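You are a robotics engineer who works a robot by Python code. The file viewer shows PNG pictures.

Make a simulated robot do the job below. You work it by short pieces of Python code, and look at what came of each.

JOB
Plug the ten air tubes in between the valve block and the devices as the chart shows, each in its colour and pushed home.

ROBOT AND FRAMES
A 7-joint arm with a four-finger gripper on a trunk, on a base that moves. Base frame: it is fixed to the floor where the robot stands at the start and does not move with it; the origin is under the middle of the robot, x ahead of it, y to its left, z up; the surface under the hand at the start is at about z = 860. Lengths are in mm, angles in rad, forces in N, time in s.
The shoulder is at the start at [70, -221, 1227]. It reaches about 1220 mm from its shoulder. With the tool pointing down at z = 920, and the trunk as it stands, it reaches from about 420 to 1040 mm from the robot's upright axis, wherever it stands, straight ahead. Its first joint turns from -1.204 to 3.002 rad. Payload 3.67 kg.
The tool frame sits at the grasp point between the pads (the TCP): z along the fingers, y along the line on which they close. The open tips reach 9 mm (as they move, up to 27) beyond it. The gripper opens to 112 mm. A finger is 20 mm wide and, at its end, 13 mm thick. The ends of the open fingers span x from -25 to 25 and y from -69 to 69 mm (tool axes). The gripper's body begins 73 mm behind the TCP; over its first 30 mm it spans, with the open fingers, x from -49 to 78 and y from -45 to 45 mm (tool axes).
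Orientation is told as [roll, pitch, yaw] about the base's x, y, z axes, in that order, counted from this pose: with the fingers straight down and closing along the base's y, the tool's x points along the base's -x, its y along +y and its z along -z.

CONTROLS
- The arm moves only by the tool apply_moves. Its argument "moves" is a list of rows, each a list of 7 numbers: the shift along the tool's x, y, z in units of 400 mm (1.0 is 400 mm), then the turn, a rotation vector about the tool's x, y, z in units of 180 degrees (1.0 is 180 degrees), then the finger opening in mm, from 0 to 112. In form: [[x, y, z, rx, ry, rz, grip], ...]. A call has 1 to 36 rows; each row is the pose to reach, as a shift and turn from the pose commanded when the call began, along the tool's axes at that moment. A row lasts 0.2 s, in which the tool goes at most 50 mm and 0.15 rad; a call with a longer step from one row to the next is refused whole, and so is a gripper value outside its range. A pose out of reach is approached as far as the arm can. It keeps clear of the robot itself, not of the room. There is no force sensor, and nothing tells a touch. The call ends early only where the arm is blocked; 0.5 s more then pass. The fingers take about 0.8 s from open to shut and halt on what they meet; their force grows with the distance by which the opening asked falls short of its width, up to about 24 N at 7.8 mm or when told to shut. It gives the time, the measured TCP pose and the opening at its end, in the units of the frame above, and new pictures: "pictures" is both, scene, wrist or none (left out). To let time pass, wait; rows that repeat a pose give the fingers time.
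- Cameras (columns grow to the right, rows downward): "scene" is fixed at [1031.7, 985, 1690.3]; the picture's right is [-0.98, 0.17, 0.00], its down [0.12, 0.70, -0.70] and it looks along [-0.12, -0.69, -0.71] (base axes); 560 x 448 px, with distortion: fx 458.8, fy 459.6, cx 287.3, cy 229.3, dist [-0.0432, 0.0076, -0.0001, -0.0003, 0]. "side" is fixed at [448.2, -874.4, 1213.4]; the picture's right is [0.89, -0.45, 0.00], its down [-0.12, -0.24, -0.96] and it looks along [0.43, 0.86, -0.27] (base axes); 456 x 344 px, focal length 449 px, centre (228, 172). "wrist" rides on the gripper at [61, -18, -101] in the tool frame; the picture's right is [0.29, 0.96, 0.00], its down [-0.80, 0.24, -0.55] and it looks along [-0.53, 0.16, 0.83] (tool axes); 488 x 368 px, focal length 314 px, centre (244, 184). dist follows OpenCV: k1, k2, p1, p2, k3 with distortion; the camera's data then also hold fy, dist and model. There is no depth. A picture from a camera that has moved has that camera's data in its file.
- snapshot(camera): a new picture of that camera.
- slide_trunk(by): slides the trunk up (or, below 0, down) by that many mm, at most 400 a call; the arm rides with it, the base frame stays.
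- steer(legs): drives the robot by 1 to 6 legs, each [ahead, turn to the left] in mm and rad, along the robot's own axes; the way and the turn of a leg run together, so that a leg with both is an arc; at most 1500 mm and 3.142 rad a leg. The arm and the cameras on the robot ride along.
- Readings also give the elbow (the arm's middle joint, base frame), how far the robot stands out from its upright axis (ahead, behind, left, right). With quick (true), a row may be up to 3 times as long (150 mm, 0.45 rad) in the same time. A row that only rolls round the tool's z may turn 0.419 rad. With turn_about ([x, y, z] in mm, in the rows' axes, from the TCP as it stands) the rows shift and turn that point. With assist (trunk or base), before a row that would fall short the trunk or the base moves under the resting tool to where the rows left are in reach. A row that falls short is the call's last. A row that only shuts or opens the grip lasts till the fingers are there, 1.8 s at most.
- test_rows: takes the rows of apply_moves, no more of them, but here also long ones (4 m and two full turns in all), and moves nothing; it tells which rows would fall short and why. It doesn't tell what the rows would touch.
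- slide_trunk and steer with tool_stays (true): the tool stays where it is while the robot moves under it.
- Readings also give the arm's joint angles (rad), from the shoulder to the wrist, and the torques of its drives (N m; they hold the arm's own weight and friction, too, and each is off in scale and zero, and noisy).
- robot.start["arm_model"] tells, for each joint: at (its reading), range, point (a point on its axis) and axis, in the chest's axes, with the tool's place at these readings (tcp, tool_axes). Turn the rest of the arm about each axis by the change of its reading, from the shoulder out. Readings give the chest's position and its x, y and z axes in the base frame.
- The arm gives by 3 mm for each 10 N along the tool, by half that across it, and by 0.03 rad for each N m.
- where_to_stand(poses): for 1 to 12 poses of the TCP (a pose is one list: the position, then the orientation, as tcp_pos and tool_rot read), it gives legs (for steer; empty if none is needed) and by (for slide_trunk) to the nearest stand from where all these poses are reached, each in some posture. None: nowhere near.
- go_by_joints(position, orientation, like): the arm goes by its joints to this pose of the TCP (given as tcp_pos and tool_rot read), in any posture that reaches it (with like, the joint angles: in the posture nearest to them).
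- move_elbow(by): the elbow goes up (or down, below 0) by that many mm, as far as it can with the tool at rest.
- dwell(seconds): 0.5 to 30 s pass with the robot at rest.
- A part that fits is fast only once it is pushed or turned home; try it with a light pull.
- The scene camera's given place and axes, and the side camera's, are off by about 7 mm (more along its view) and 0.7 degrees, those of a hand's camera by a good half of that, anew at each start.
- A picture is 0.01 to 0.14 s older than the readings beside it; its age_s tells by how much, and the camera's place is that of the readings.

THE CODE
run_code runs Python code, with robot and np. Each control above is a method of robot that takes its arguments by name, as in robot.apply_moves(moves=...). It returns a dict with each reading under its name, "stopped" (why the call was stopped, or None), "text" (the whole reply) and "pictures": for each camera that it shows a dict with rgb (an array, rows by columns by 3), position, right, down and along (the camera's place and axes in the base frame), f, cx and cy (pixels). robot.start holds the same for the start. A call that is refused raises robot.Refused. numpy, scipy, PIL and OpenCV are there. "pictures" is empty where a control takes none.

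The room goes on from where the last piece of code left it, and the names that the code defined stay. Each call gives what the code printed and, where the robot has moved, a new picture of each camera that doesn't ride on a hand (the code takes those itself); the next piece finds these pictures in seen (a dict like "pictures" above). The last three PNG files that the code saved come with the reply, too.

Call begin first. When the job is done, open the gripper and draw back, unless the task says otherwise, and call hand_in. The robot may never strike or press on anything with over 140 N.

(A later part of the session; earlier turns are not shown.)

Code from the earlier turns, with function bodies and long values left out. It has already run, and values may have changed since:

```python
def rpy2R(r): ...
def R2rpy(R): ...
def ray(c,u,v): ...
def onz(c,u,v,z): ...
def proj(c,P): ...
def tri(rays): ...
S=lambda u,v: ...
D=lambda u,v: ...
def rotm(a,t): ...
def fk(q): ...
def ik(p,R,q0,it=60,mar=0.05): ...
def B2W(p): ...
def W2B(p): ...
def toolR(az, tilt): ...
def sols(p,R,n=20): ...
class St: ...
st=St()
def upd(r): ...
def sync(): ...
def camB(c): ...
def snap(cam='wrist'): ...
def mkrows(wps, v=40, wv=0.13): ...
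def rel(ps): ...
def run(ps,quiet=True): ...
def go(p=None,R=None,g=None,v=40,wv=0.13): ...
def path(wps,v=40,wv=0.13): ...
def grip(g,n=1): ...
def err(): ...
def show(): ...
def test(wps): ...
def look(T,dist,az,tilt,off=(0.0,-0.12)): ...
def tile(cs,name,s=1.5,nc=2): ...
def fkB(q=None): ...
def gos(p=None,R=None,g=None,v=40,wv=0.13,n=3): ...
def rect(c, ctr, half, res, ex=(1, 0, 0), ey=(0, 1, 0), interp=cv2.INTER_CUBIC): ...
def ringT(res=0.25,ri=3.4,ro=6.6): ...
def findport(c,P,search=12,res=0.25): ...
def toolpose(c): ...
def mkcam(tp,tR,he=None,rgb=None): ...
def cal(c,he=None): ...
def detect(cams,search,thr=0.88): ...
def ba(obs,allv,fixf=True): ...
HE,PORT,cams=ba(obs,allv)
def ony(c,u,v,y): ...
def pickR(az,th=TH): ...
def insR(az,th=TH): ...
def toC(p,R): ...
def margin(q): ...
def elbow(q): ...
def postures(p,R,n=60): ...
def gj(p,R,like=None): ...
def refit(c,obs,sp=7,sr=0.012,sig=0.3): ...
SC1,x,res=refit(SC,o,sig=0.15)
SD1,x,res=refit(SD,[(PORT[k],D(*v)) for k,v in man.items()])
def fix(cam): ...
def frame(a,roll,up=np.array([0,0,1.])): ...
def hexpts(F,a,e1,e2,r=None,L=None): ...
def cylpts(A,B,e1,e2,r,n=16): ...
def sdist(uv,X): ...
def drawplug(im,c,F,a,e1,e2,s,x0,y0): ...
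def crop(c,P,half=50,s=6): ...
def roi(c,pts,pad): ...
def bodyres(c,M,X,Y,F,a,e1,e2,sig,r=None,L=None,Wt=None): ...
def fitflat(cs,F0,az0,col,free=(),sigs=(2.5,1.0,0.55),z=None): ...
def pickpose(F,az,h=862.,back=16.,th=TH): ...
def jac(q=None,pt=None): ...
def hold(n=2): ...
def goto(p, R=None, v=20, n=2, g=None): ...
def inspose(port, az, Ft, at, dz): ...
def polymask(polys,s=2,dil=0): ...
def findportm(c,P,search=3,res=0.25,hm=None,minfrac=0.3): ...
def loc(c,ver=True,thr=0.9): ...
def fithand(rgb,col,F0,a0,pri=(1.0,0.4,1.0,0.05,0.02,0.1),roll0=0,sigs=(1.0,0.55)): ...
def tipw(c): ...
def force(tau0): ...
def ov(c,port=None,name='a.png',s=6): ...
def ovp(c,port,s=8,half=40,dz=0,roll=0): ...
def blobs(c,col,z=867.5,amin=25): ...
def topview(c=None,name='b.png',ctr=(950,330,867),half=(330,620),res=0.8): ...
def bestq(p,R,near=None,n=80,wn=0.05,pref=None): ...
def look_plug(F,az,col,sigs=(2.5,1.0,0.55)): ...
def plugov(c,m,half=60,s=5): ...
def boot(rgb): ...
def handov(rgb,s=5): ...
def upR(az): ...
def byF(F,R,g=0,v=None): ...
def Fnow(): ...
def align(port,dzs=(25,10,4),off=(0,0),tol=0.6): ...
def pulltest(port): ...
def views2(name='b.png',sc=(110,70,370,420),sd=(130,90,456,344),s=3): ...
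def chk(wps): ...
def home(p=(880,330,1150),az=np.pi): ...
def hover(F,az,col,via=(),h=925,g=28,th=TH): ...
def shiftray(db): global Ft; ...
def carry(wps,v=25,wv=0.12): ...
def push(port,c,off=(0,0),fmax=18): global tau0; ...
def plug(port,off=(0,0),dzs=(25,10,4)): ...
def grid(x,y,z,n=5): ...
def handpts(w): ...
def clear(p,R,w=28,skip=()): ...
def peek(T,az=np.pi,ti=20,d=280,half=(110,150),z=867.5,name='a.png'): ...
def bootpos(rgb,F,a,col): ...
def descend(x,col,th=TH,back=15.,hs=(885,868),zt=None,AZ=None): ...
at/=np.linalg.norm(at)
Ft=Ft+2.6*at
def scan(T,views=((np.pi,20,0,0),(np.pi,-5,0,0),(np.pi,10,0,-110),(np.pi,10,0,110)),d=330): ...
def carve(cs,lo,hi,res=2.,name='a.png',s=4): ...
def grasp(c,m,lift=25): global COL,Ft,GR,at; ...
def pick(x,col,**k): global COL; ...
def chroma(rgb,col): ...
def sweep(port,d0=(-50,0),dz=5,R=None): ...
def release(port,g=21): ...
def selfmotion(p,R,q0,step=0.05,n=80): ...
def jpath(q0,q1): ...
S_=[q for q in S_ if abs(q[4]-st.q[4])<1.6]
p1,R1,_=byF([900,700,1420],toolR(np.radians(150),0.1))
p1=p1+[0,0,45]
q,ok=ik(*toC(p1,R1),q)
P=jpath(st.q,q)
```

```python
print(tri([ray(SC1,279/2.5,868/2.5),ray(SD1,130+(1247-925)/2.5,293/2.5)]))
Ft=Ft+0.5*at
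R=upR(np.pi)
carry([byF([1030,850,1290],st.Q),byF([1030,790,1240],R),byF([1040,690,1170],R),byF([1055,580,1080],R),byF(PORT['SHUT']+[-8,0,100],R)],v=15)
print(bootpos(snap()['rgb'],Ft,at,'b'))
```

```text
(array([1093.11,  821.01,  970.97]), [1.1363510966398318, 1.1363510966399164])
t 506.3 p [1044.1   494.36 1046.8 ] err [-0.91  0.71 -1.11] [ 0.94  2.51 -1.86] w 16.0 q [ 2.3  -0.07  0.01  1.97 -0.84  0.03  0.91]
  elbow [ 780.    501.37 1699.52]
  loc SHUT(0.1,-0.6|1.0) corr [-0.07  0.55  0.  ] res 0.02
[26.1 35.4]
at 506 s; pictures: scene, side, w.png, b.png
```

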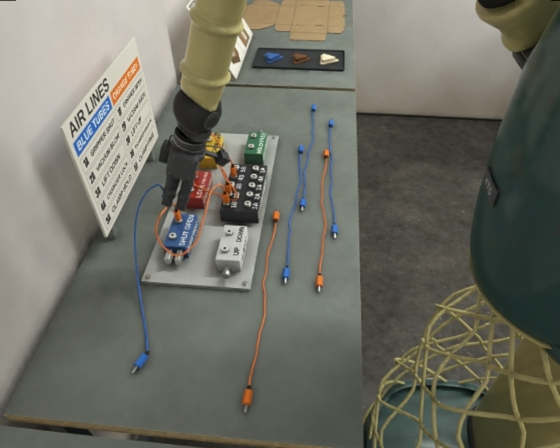

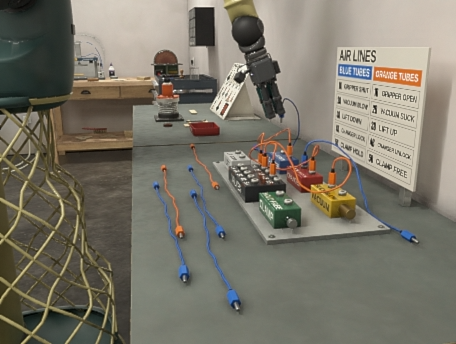

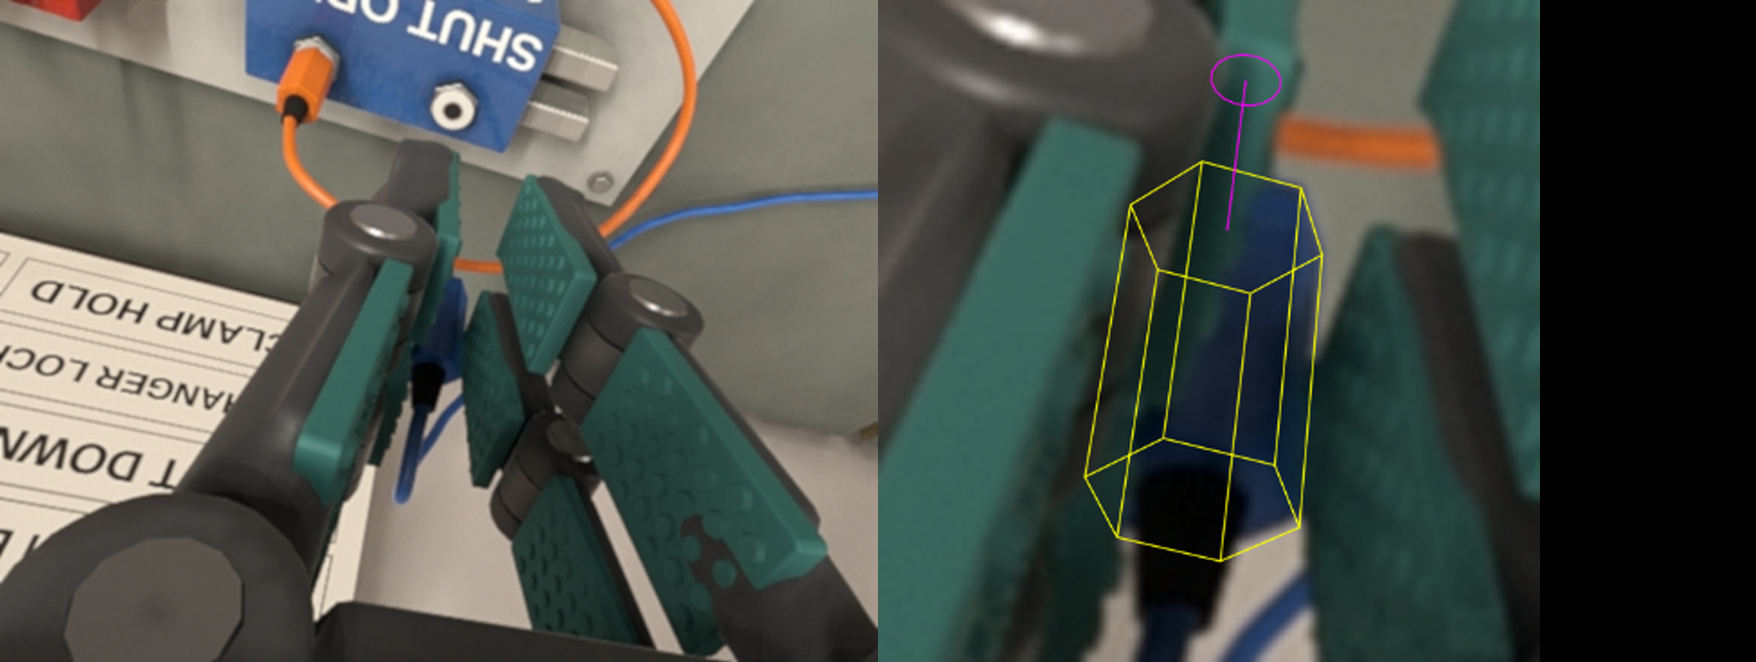

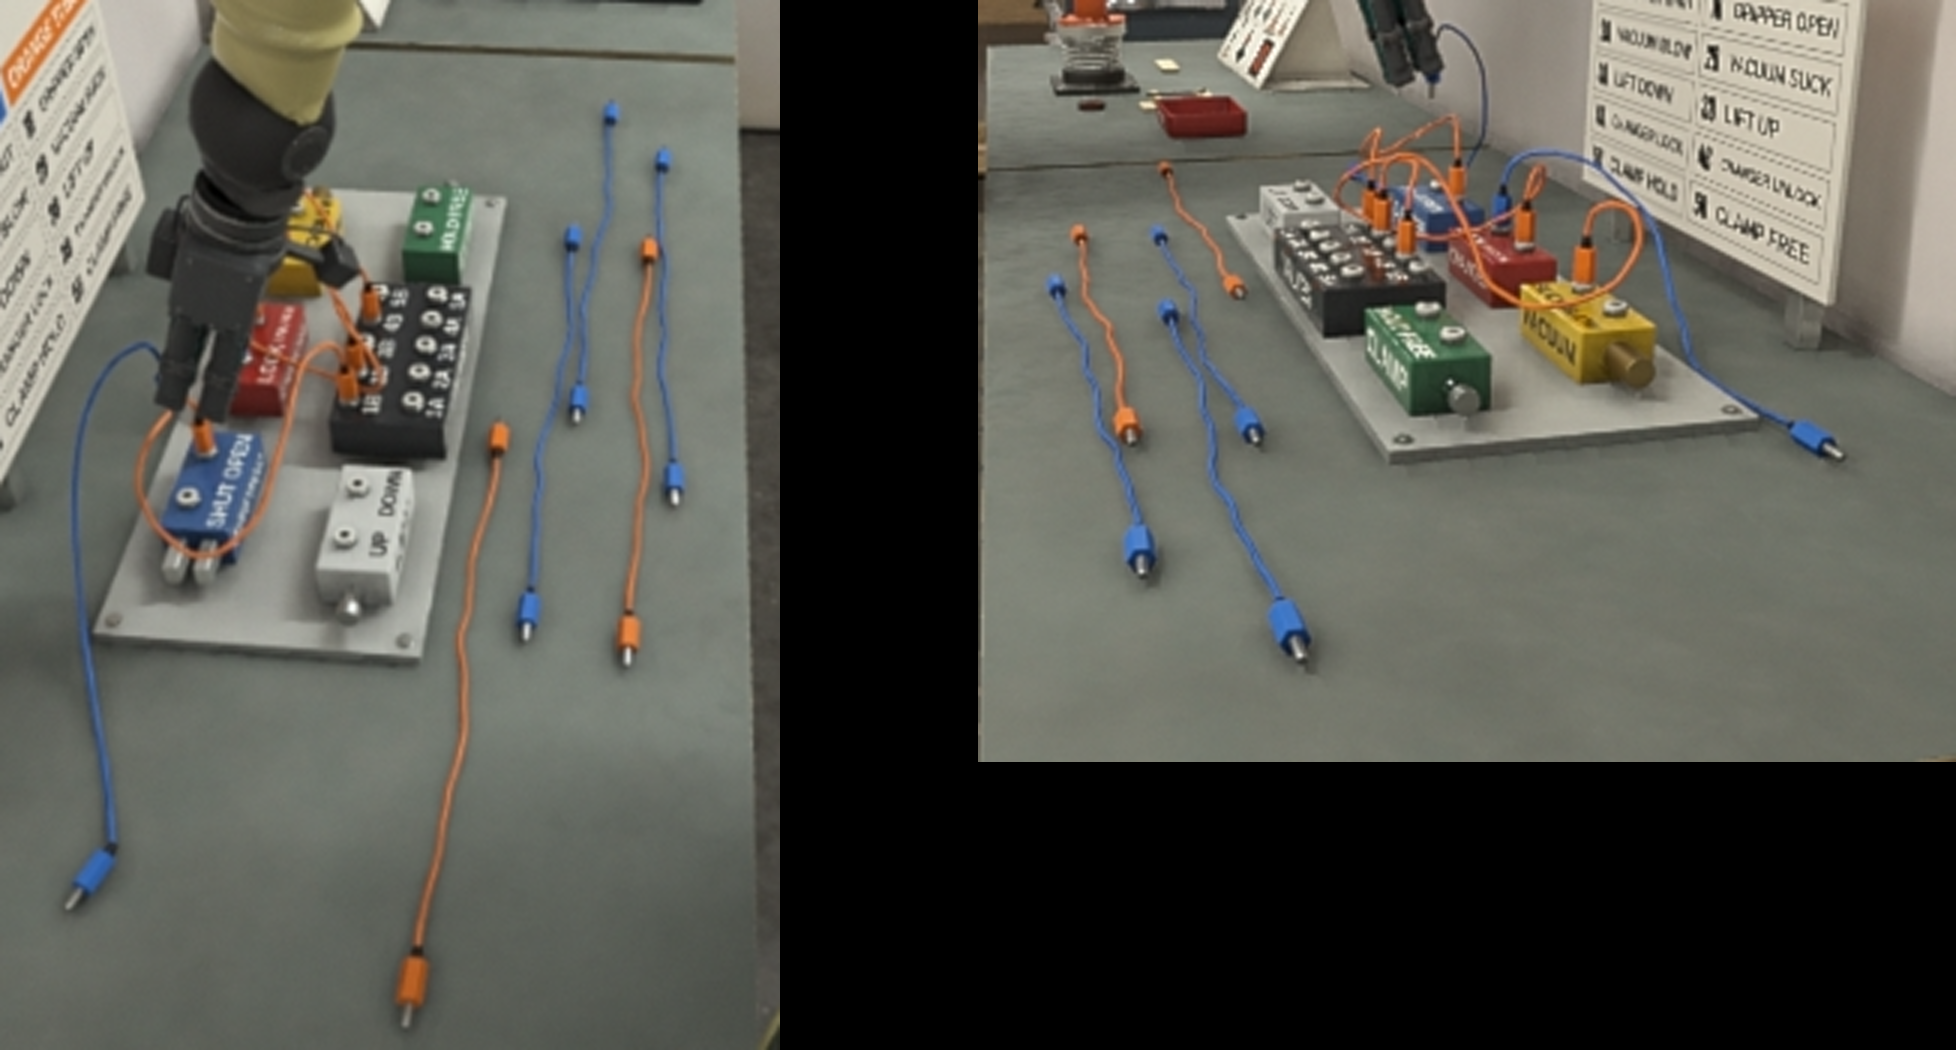

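```python
c,o=loc(snap(),False);gos(st.P+PORT['SHUT']+[-8,0,20]-tipw(c),v=12,n=1)
ok=plug('SHUT',dzs=(12,4));print(ok)
if ok:
    c=snap();go(st.P+[-10,0,40],v=15);c2=snap();go(st.P+[-10,0,80],v=25);tile([c,c2],'w.png',1.8,2);home((850,500,1150));views2()
```

```text
aligned [-0.37  0.24  5.04] ports seen 0 axis [-0.  0. -1.]
  push 2.3:-1 0.4:-0 -1.2:-0 -3.8:0 -4.5:2 -6.1:4 -9.0:1 -10.1:3 -10.7:5 -12.2:6 -12.6:6 -16.0:7 -16.2:7 -16.8:9 -16.3:11 -18.6:14 end [  0.41  -0.33 -18.62] [-0.28 -0.57 13.83]
  pull -18.8:5 -18.7:2 -18.9:-2 -19.1:-4 -19.0:-4 -18.8:-8 end [  0.12  -0.67 -18.84] HOLDS
True
at 531 s; pictures: scene, side, a.png, w.png, b.png
```

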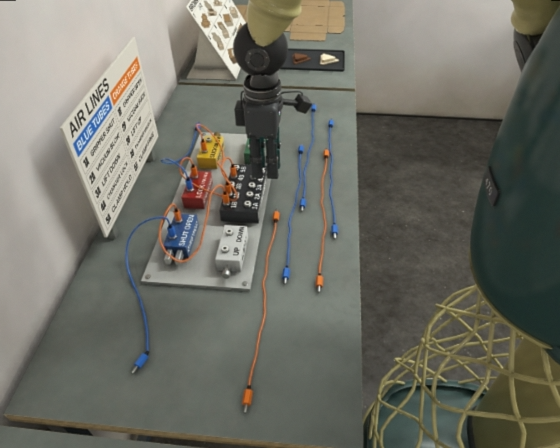

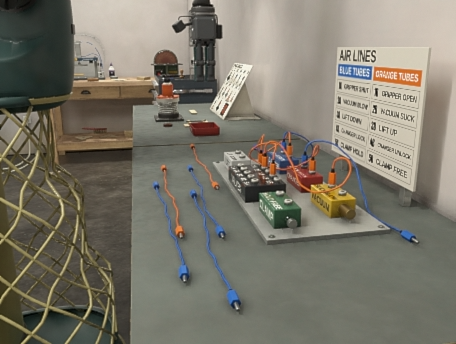

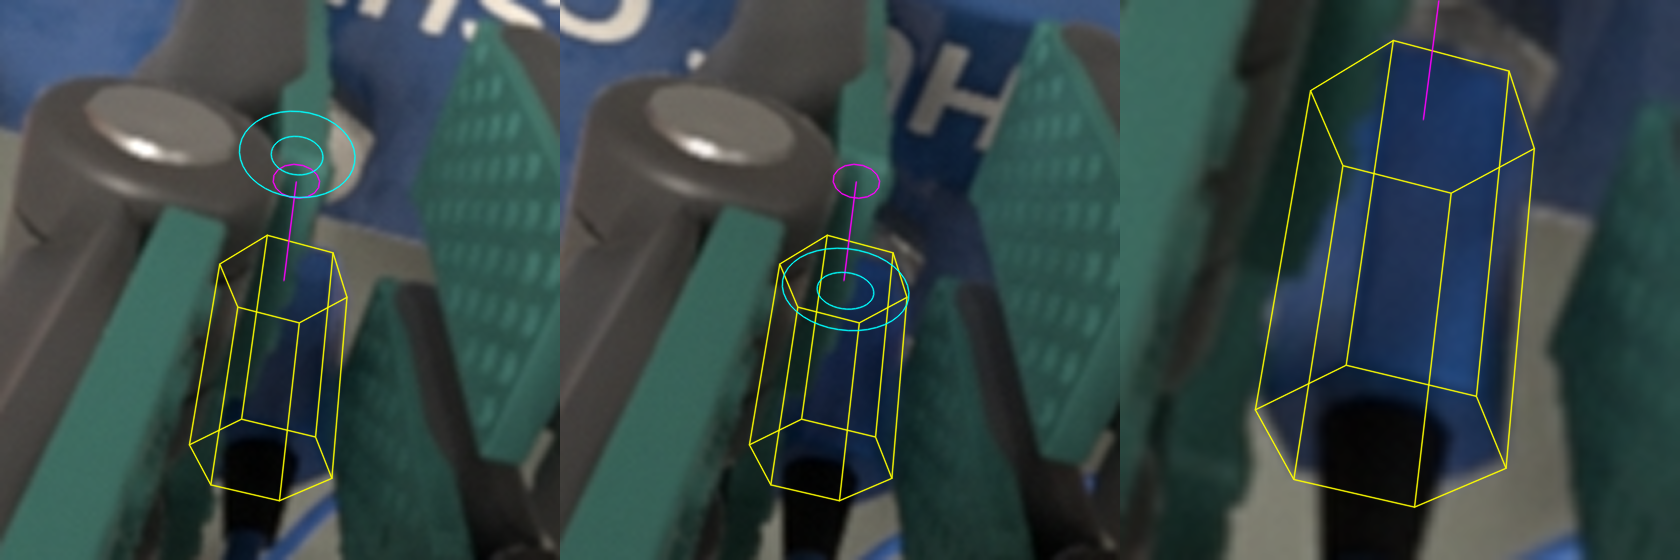

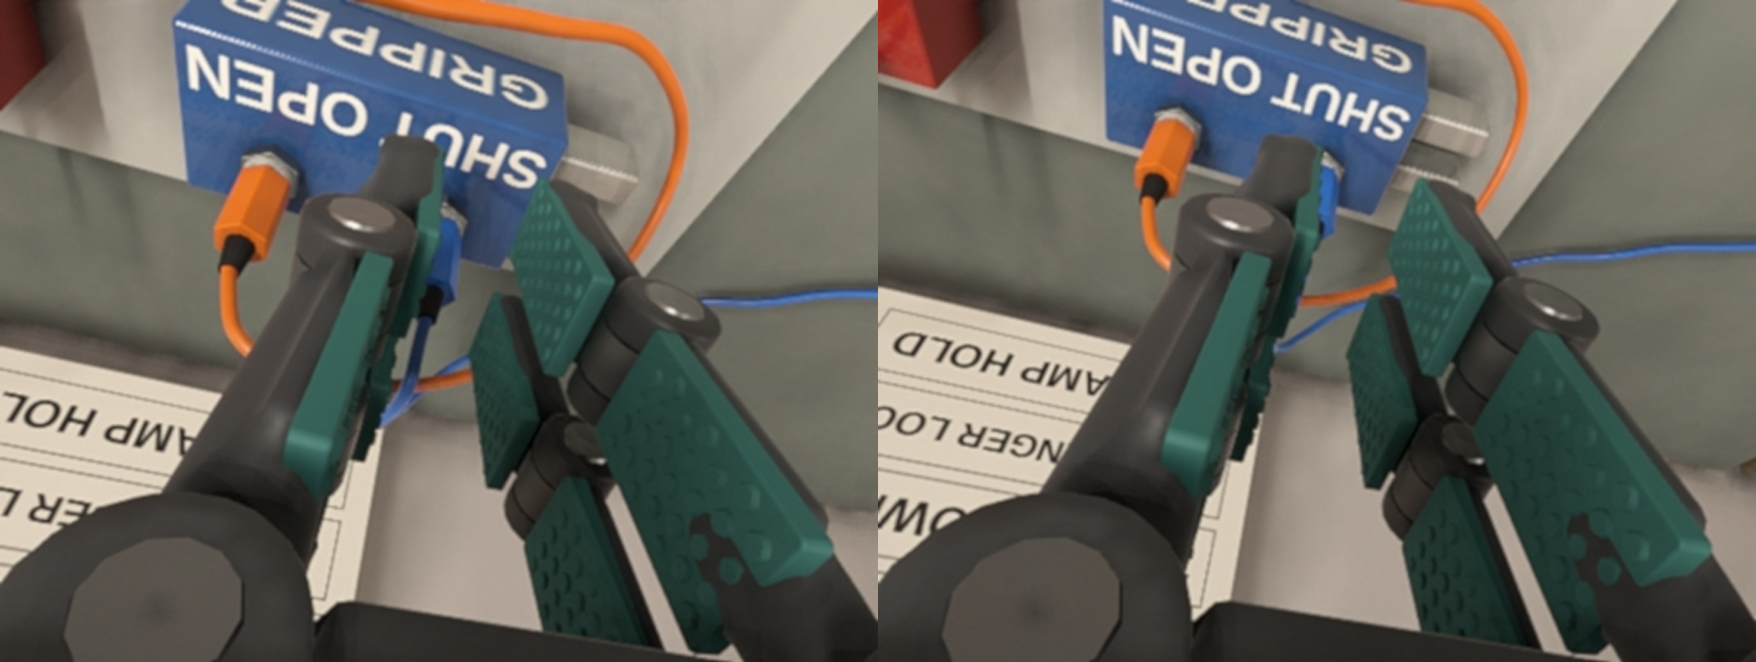

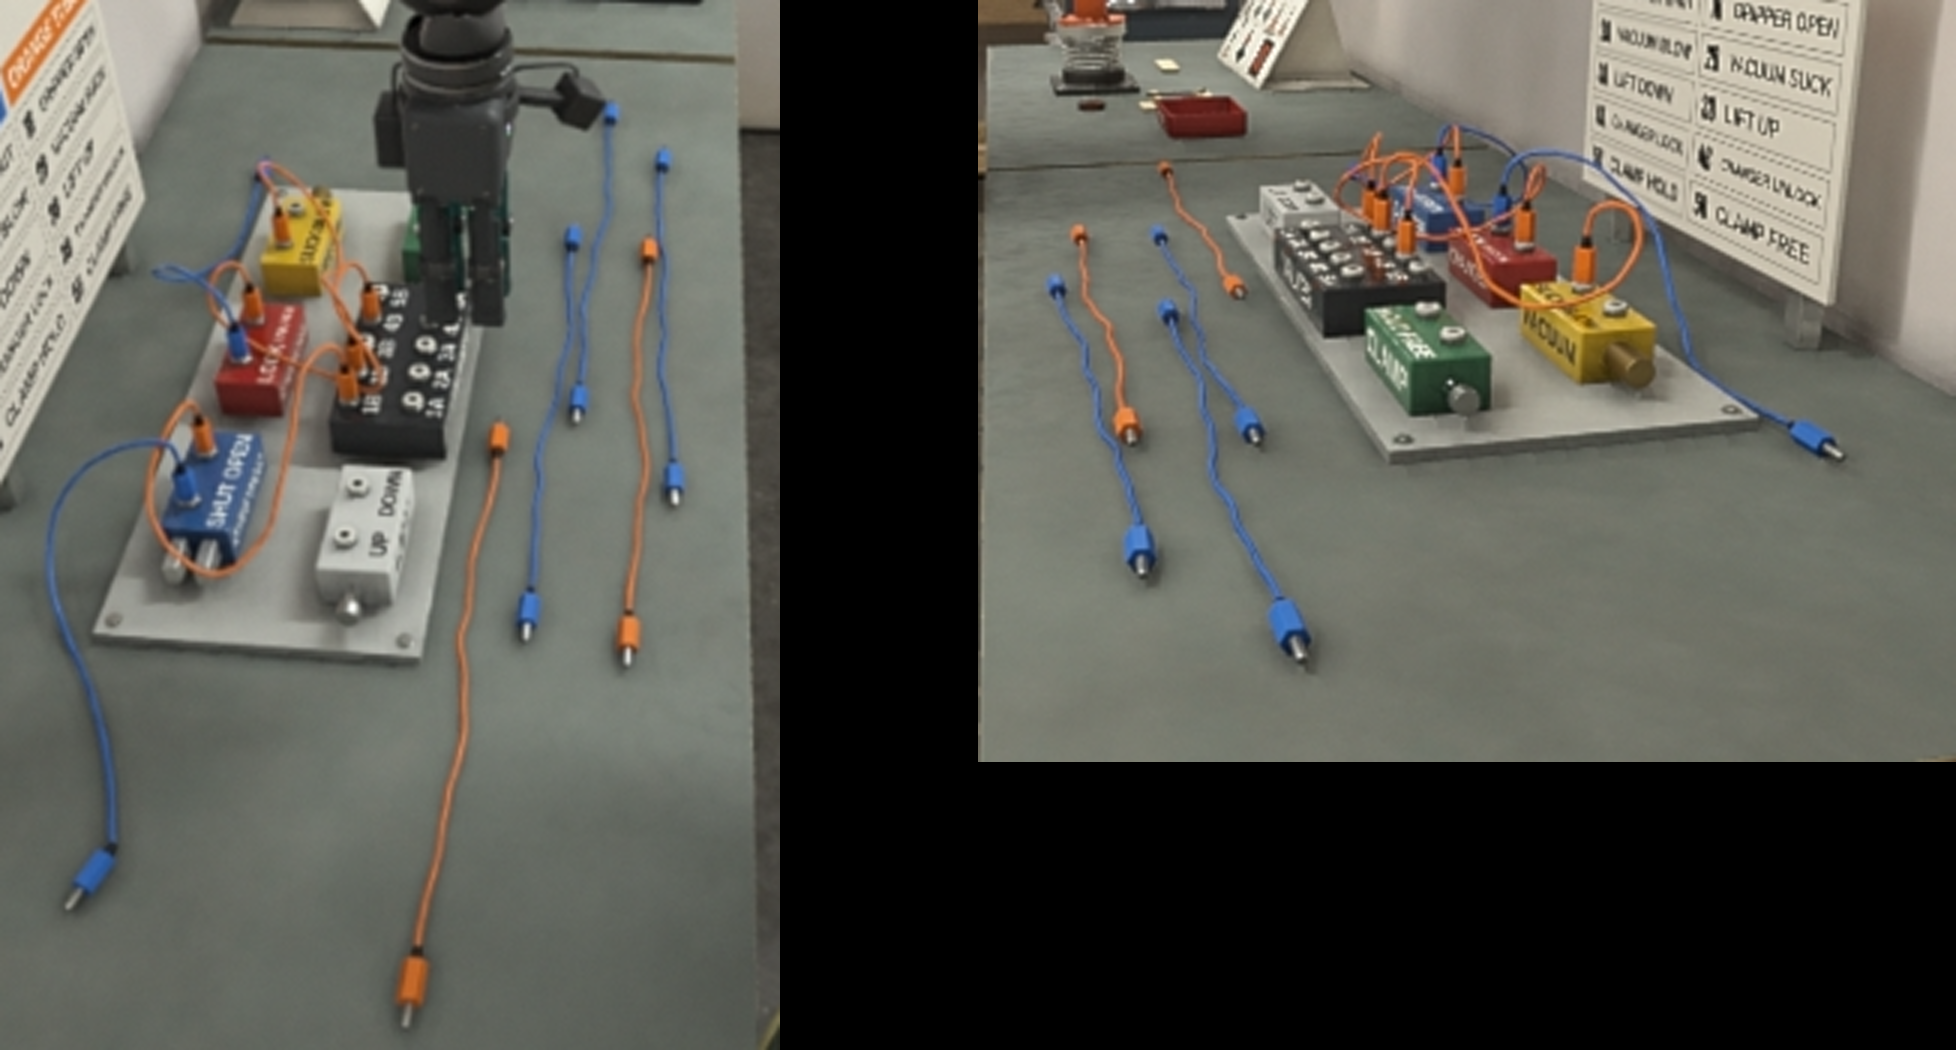

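```python
print(clear(*pickpose([851,346],-np.pi/2,862.5,15),26))
x=hover(np.array([851,346.]),-np.pi/2,'o',[([820,420,1090],toolR(-np.pi/2,0.5)),([830,380,1010],pickR(-np.pi/2))],h=925,g=26)
```

```text
[('plate', 5.6), ('valve', 9.5), ('lift', 15.0)]
t 536.8 p [849.78 374.7  956.2 ] err [-1.22 -0.77 -0.67] [3.73 1.73 0.31] w 25.5 q [ 1.9  -0.17  0.13  1.99 -1.4  -1.27  0.11]
  elbow [ 865.37  554.9  1513.13]
  hover fit [851.18 346.82  -1.58] e 0.22
at 537 s; pictures: scene, side, w.png
```

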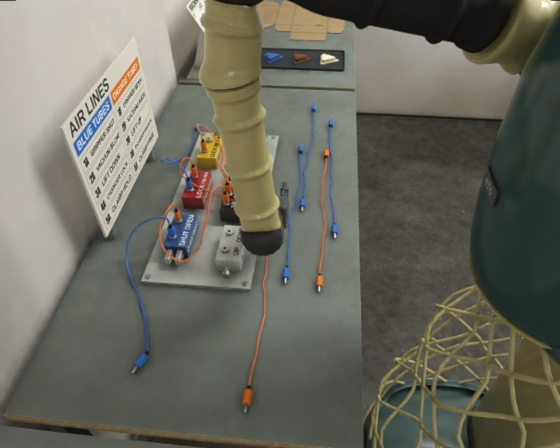

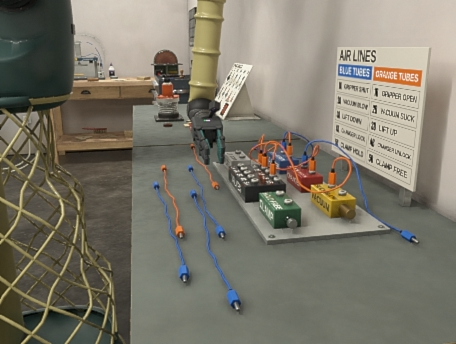

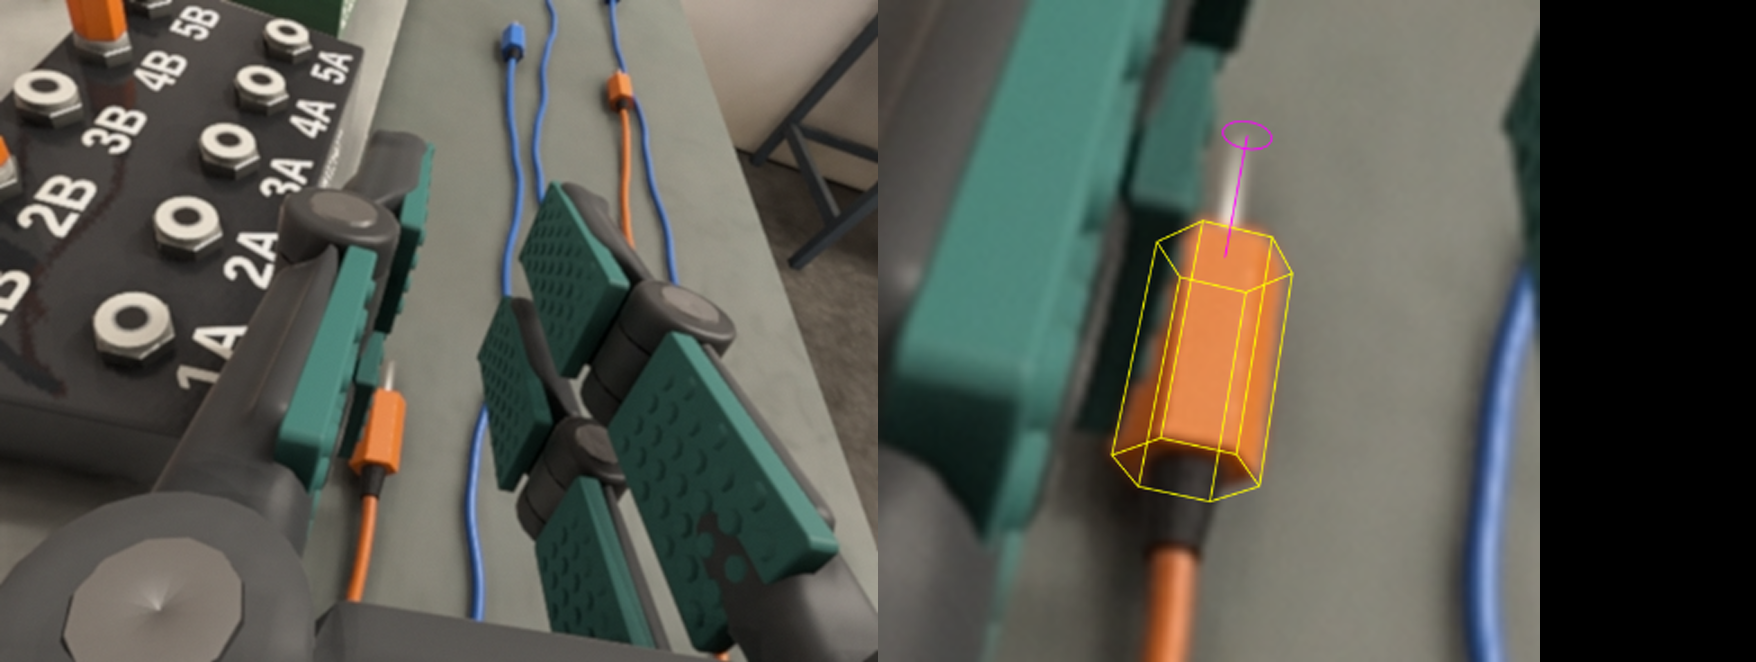

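```python
grip(29)
ok=pick(x,'o',AZ=-np.pi/2)
if ok: carry([byF([845,380,970],st.Q),byF([870,450,1020],upR(np.radians(-110))),byF(PORT['UP']+[-20,0,90],upR(np.pi)),byF(PORT['UP']+[0,0,60],upR(np.pi))],v=20)
```

```text
clearance [('plate', 4.3), ('valve', 8.0), ('lift', 14.6)]
  h 885 [853.   347.15  -1.56] e 0.12 in tool [-36.52  -0.89  45.43]
  h 868 [853.45 346.56  -1.56] e 0.11 in tool [-18.83  -1.18  36.44]
  low K 863.4/863.2 [852.27 346.44  -1.56] e 0.12 in tool [-15.95   1.03  36.89] dt [-0.13  0.19]
  low K 863.0/862.9 [852.49 347.46  -1.56] e 0.11 in tool [-15.38   0.12  37.59] dt [-0.06  0.08]
  Ft [-15.38   0.    37.59] [ 0.34 -0.01  0.94] width 16.2 boot before/after [25.7 35.5] [25.7 35.5]
t 550.4 p [ 922.3   522.03 1008.4 ] err [-0.2  -1.97 -0.12] [ 0.95 -4.46  4.14] w 16.2 q [ 1.98  0.67  0.69  2.23 -2.13 -0.9   1.74]
  elbow [ 768.58  157.54 1521.31]
  loc DOWN(0.2,-1.0|1.0) corr [-0.09  0.91 -0.16] res 0.02
at 550 s; pictures: scene, side, a.png, w.png, b.png
```

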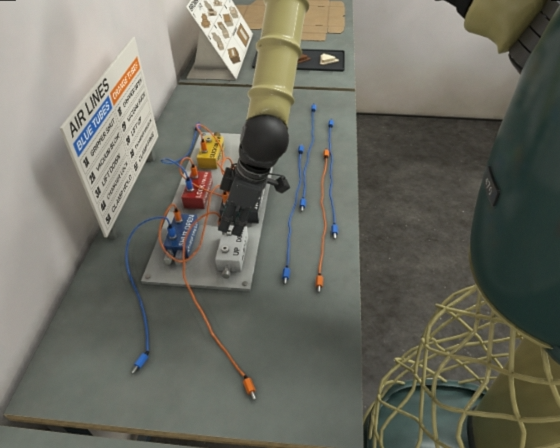

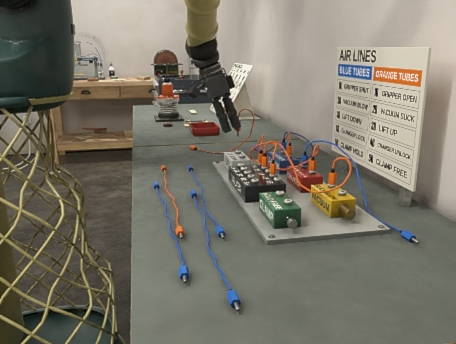

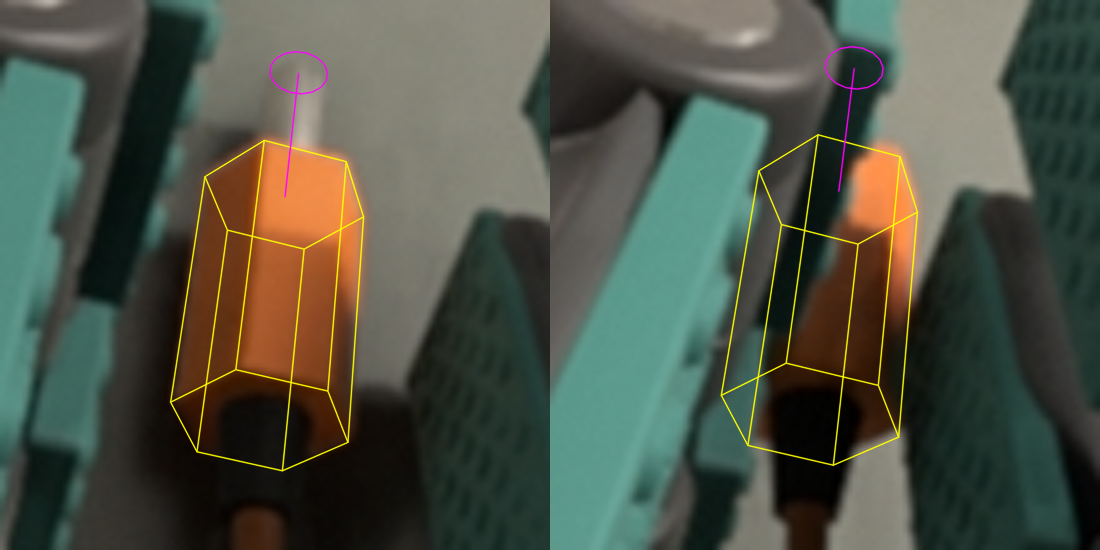

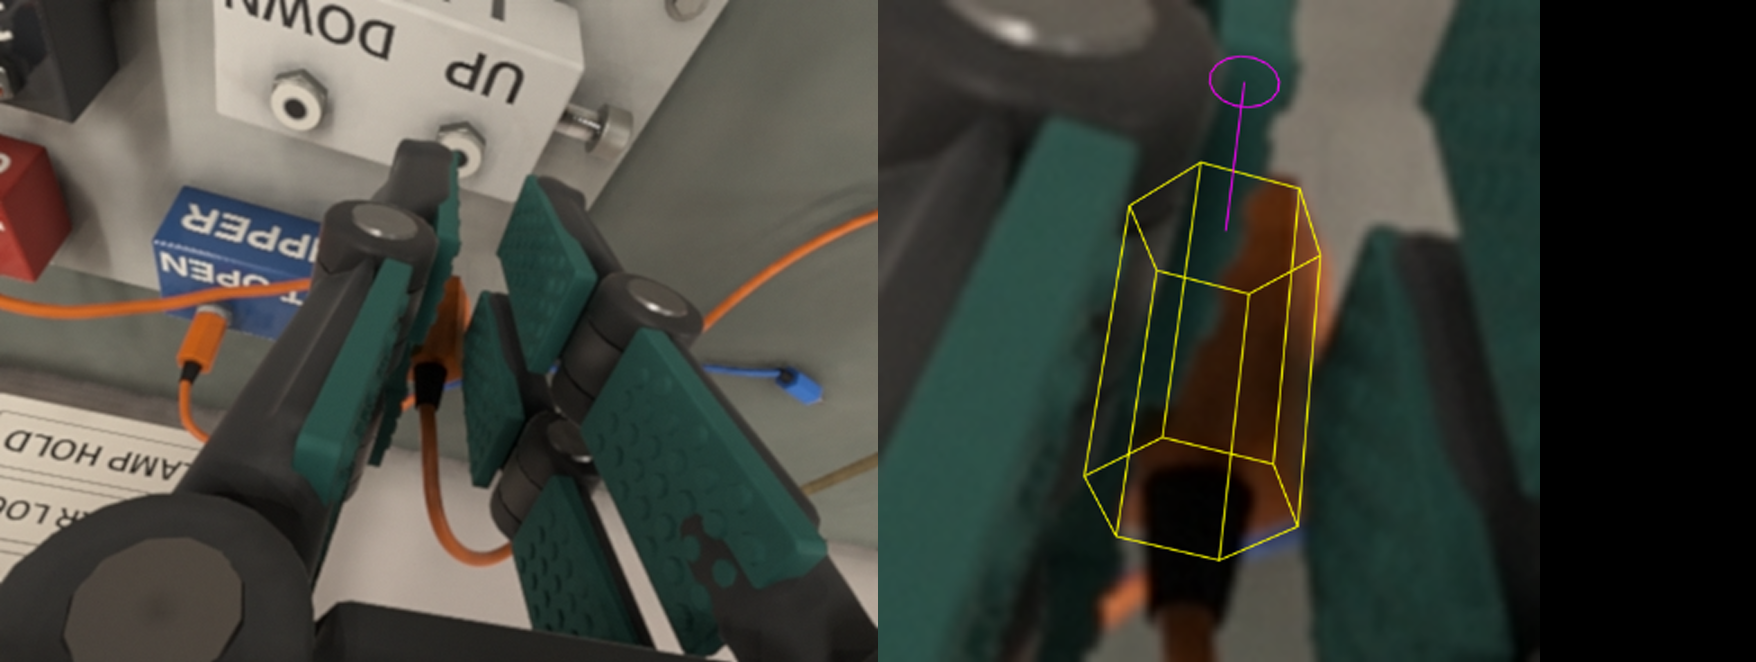

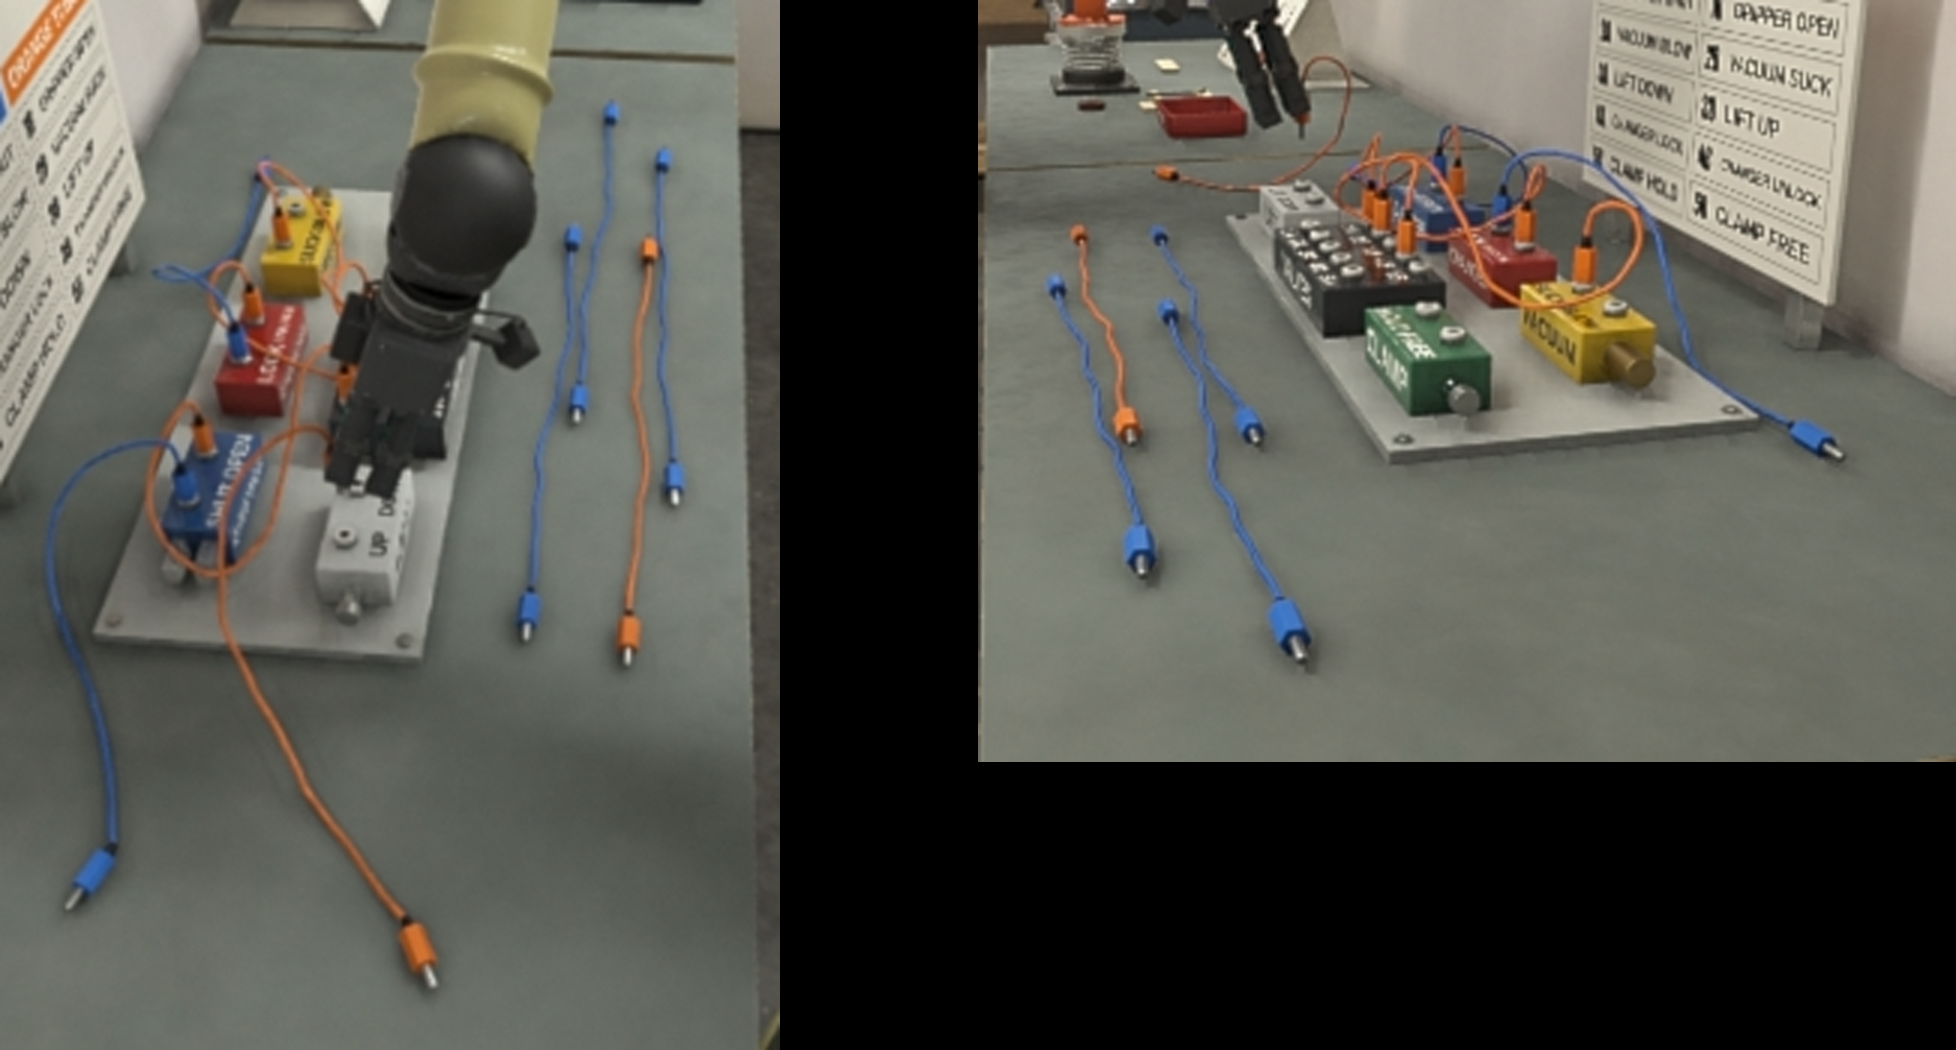

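```python
ok=plug('UP');print(ok)
if ok:
    go(st.P+[-20,0,40],v=15);go(st.P+[-10,0,80],v=25);home((900,700,1130));c=peek((950,790),name='w.png',half=(150,130),d=340);topview();
```

```text
aligned [-0.48  0.04  3.66] ports seen 1 axis [ 0.  0. -1.]
  push 1.1:-1 -1.2:-1 -2.6:-1 -4.2:1 -5.2:2 -7.2:4 -9.3:2 -10.5:3 -11.3:8 -12.7:9 -14.3:10 -16.3:9 -16.7:13 end [  0.42   0.24 -16.72] [-0.88 -0.67 13.02]
  pull -17.0:4 -17.2:3 -16.8:-3 -16.9:-6 end [  0.36  -0.   -16.87] HOLDS
True
Traceback (most recent call last):
  File "code79", line 4, in <module>
    go(st.P+[-20,0,40],v=15);go(st.P+[-10,0,80],v=25);home((900,700,1130));c=peek((950,790),name='w.png',half=(150,130),d=340);topview();
                                                      ~~~~^^^^^^^^^^^^^^^^
  File "code40", line 11, in home
    gj(p,R,q)
    ~~^^^^^^^
  File "code19", line 5, in gj
    r=robot.go_by_joints(**kw);upd(r);st.P=np.array(p,float);st.Q=R.copy()
Refused: it found no way there; nothing moved
at 570 s; pictures: scene, side, a.png
```

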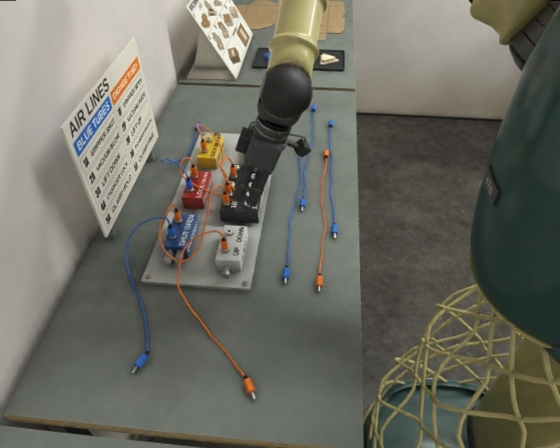

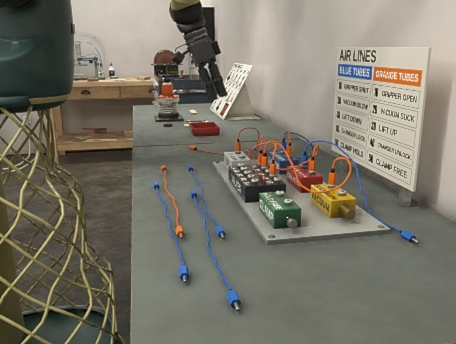

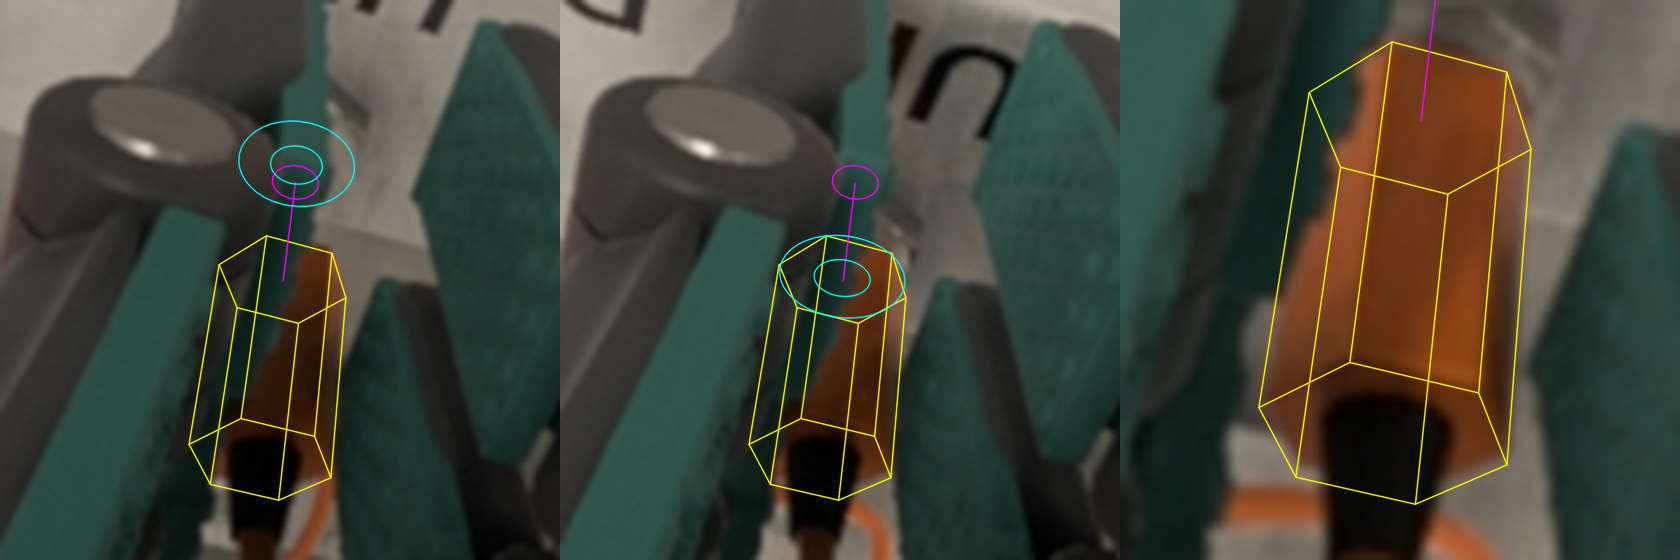

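```python
go([880,480,1150],toolR(np.pi,0));home((880,450,1170));show()
c=peek((950,790),name='w.png',half=(150,130),d=340);topview();
```

```text
t 575.4 p [ 879.66  449.32 1169.6 ] err [-0.34 -0.68 -0.4 ] [1.  3.  2.8] w 20.7 q [ 2.63  0.01 -0.03  2.22  0.01 -0.42 -0.04]
[ 939.05  763.53 1087.12]
at 578 s; pictures: scene, side, w.png, b.png
```

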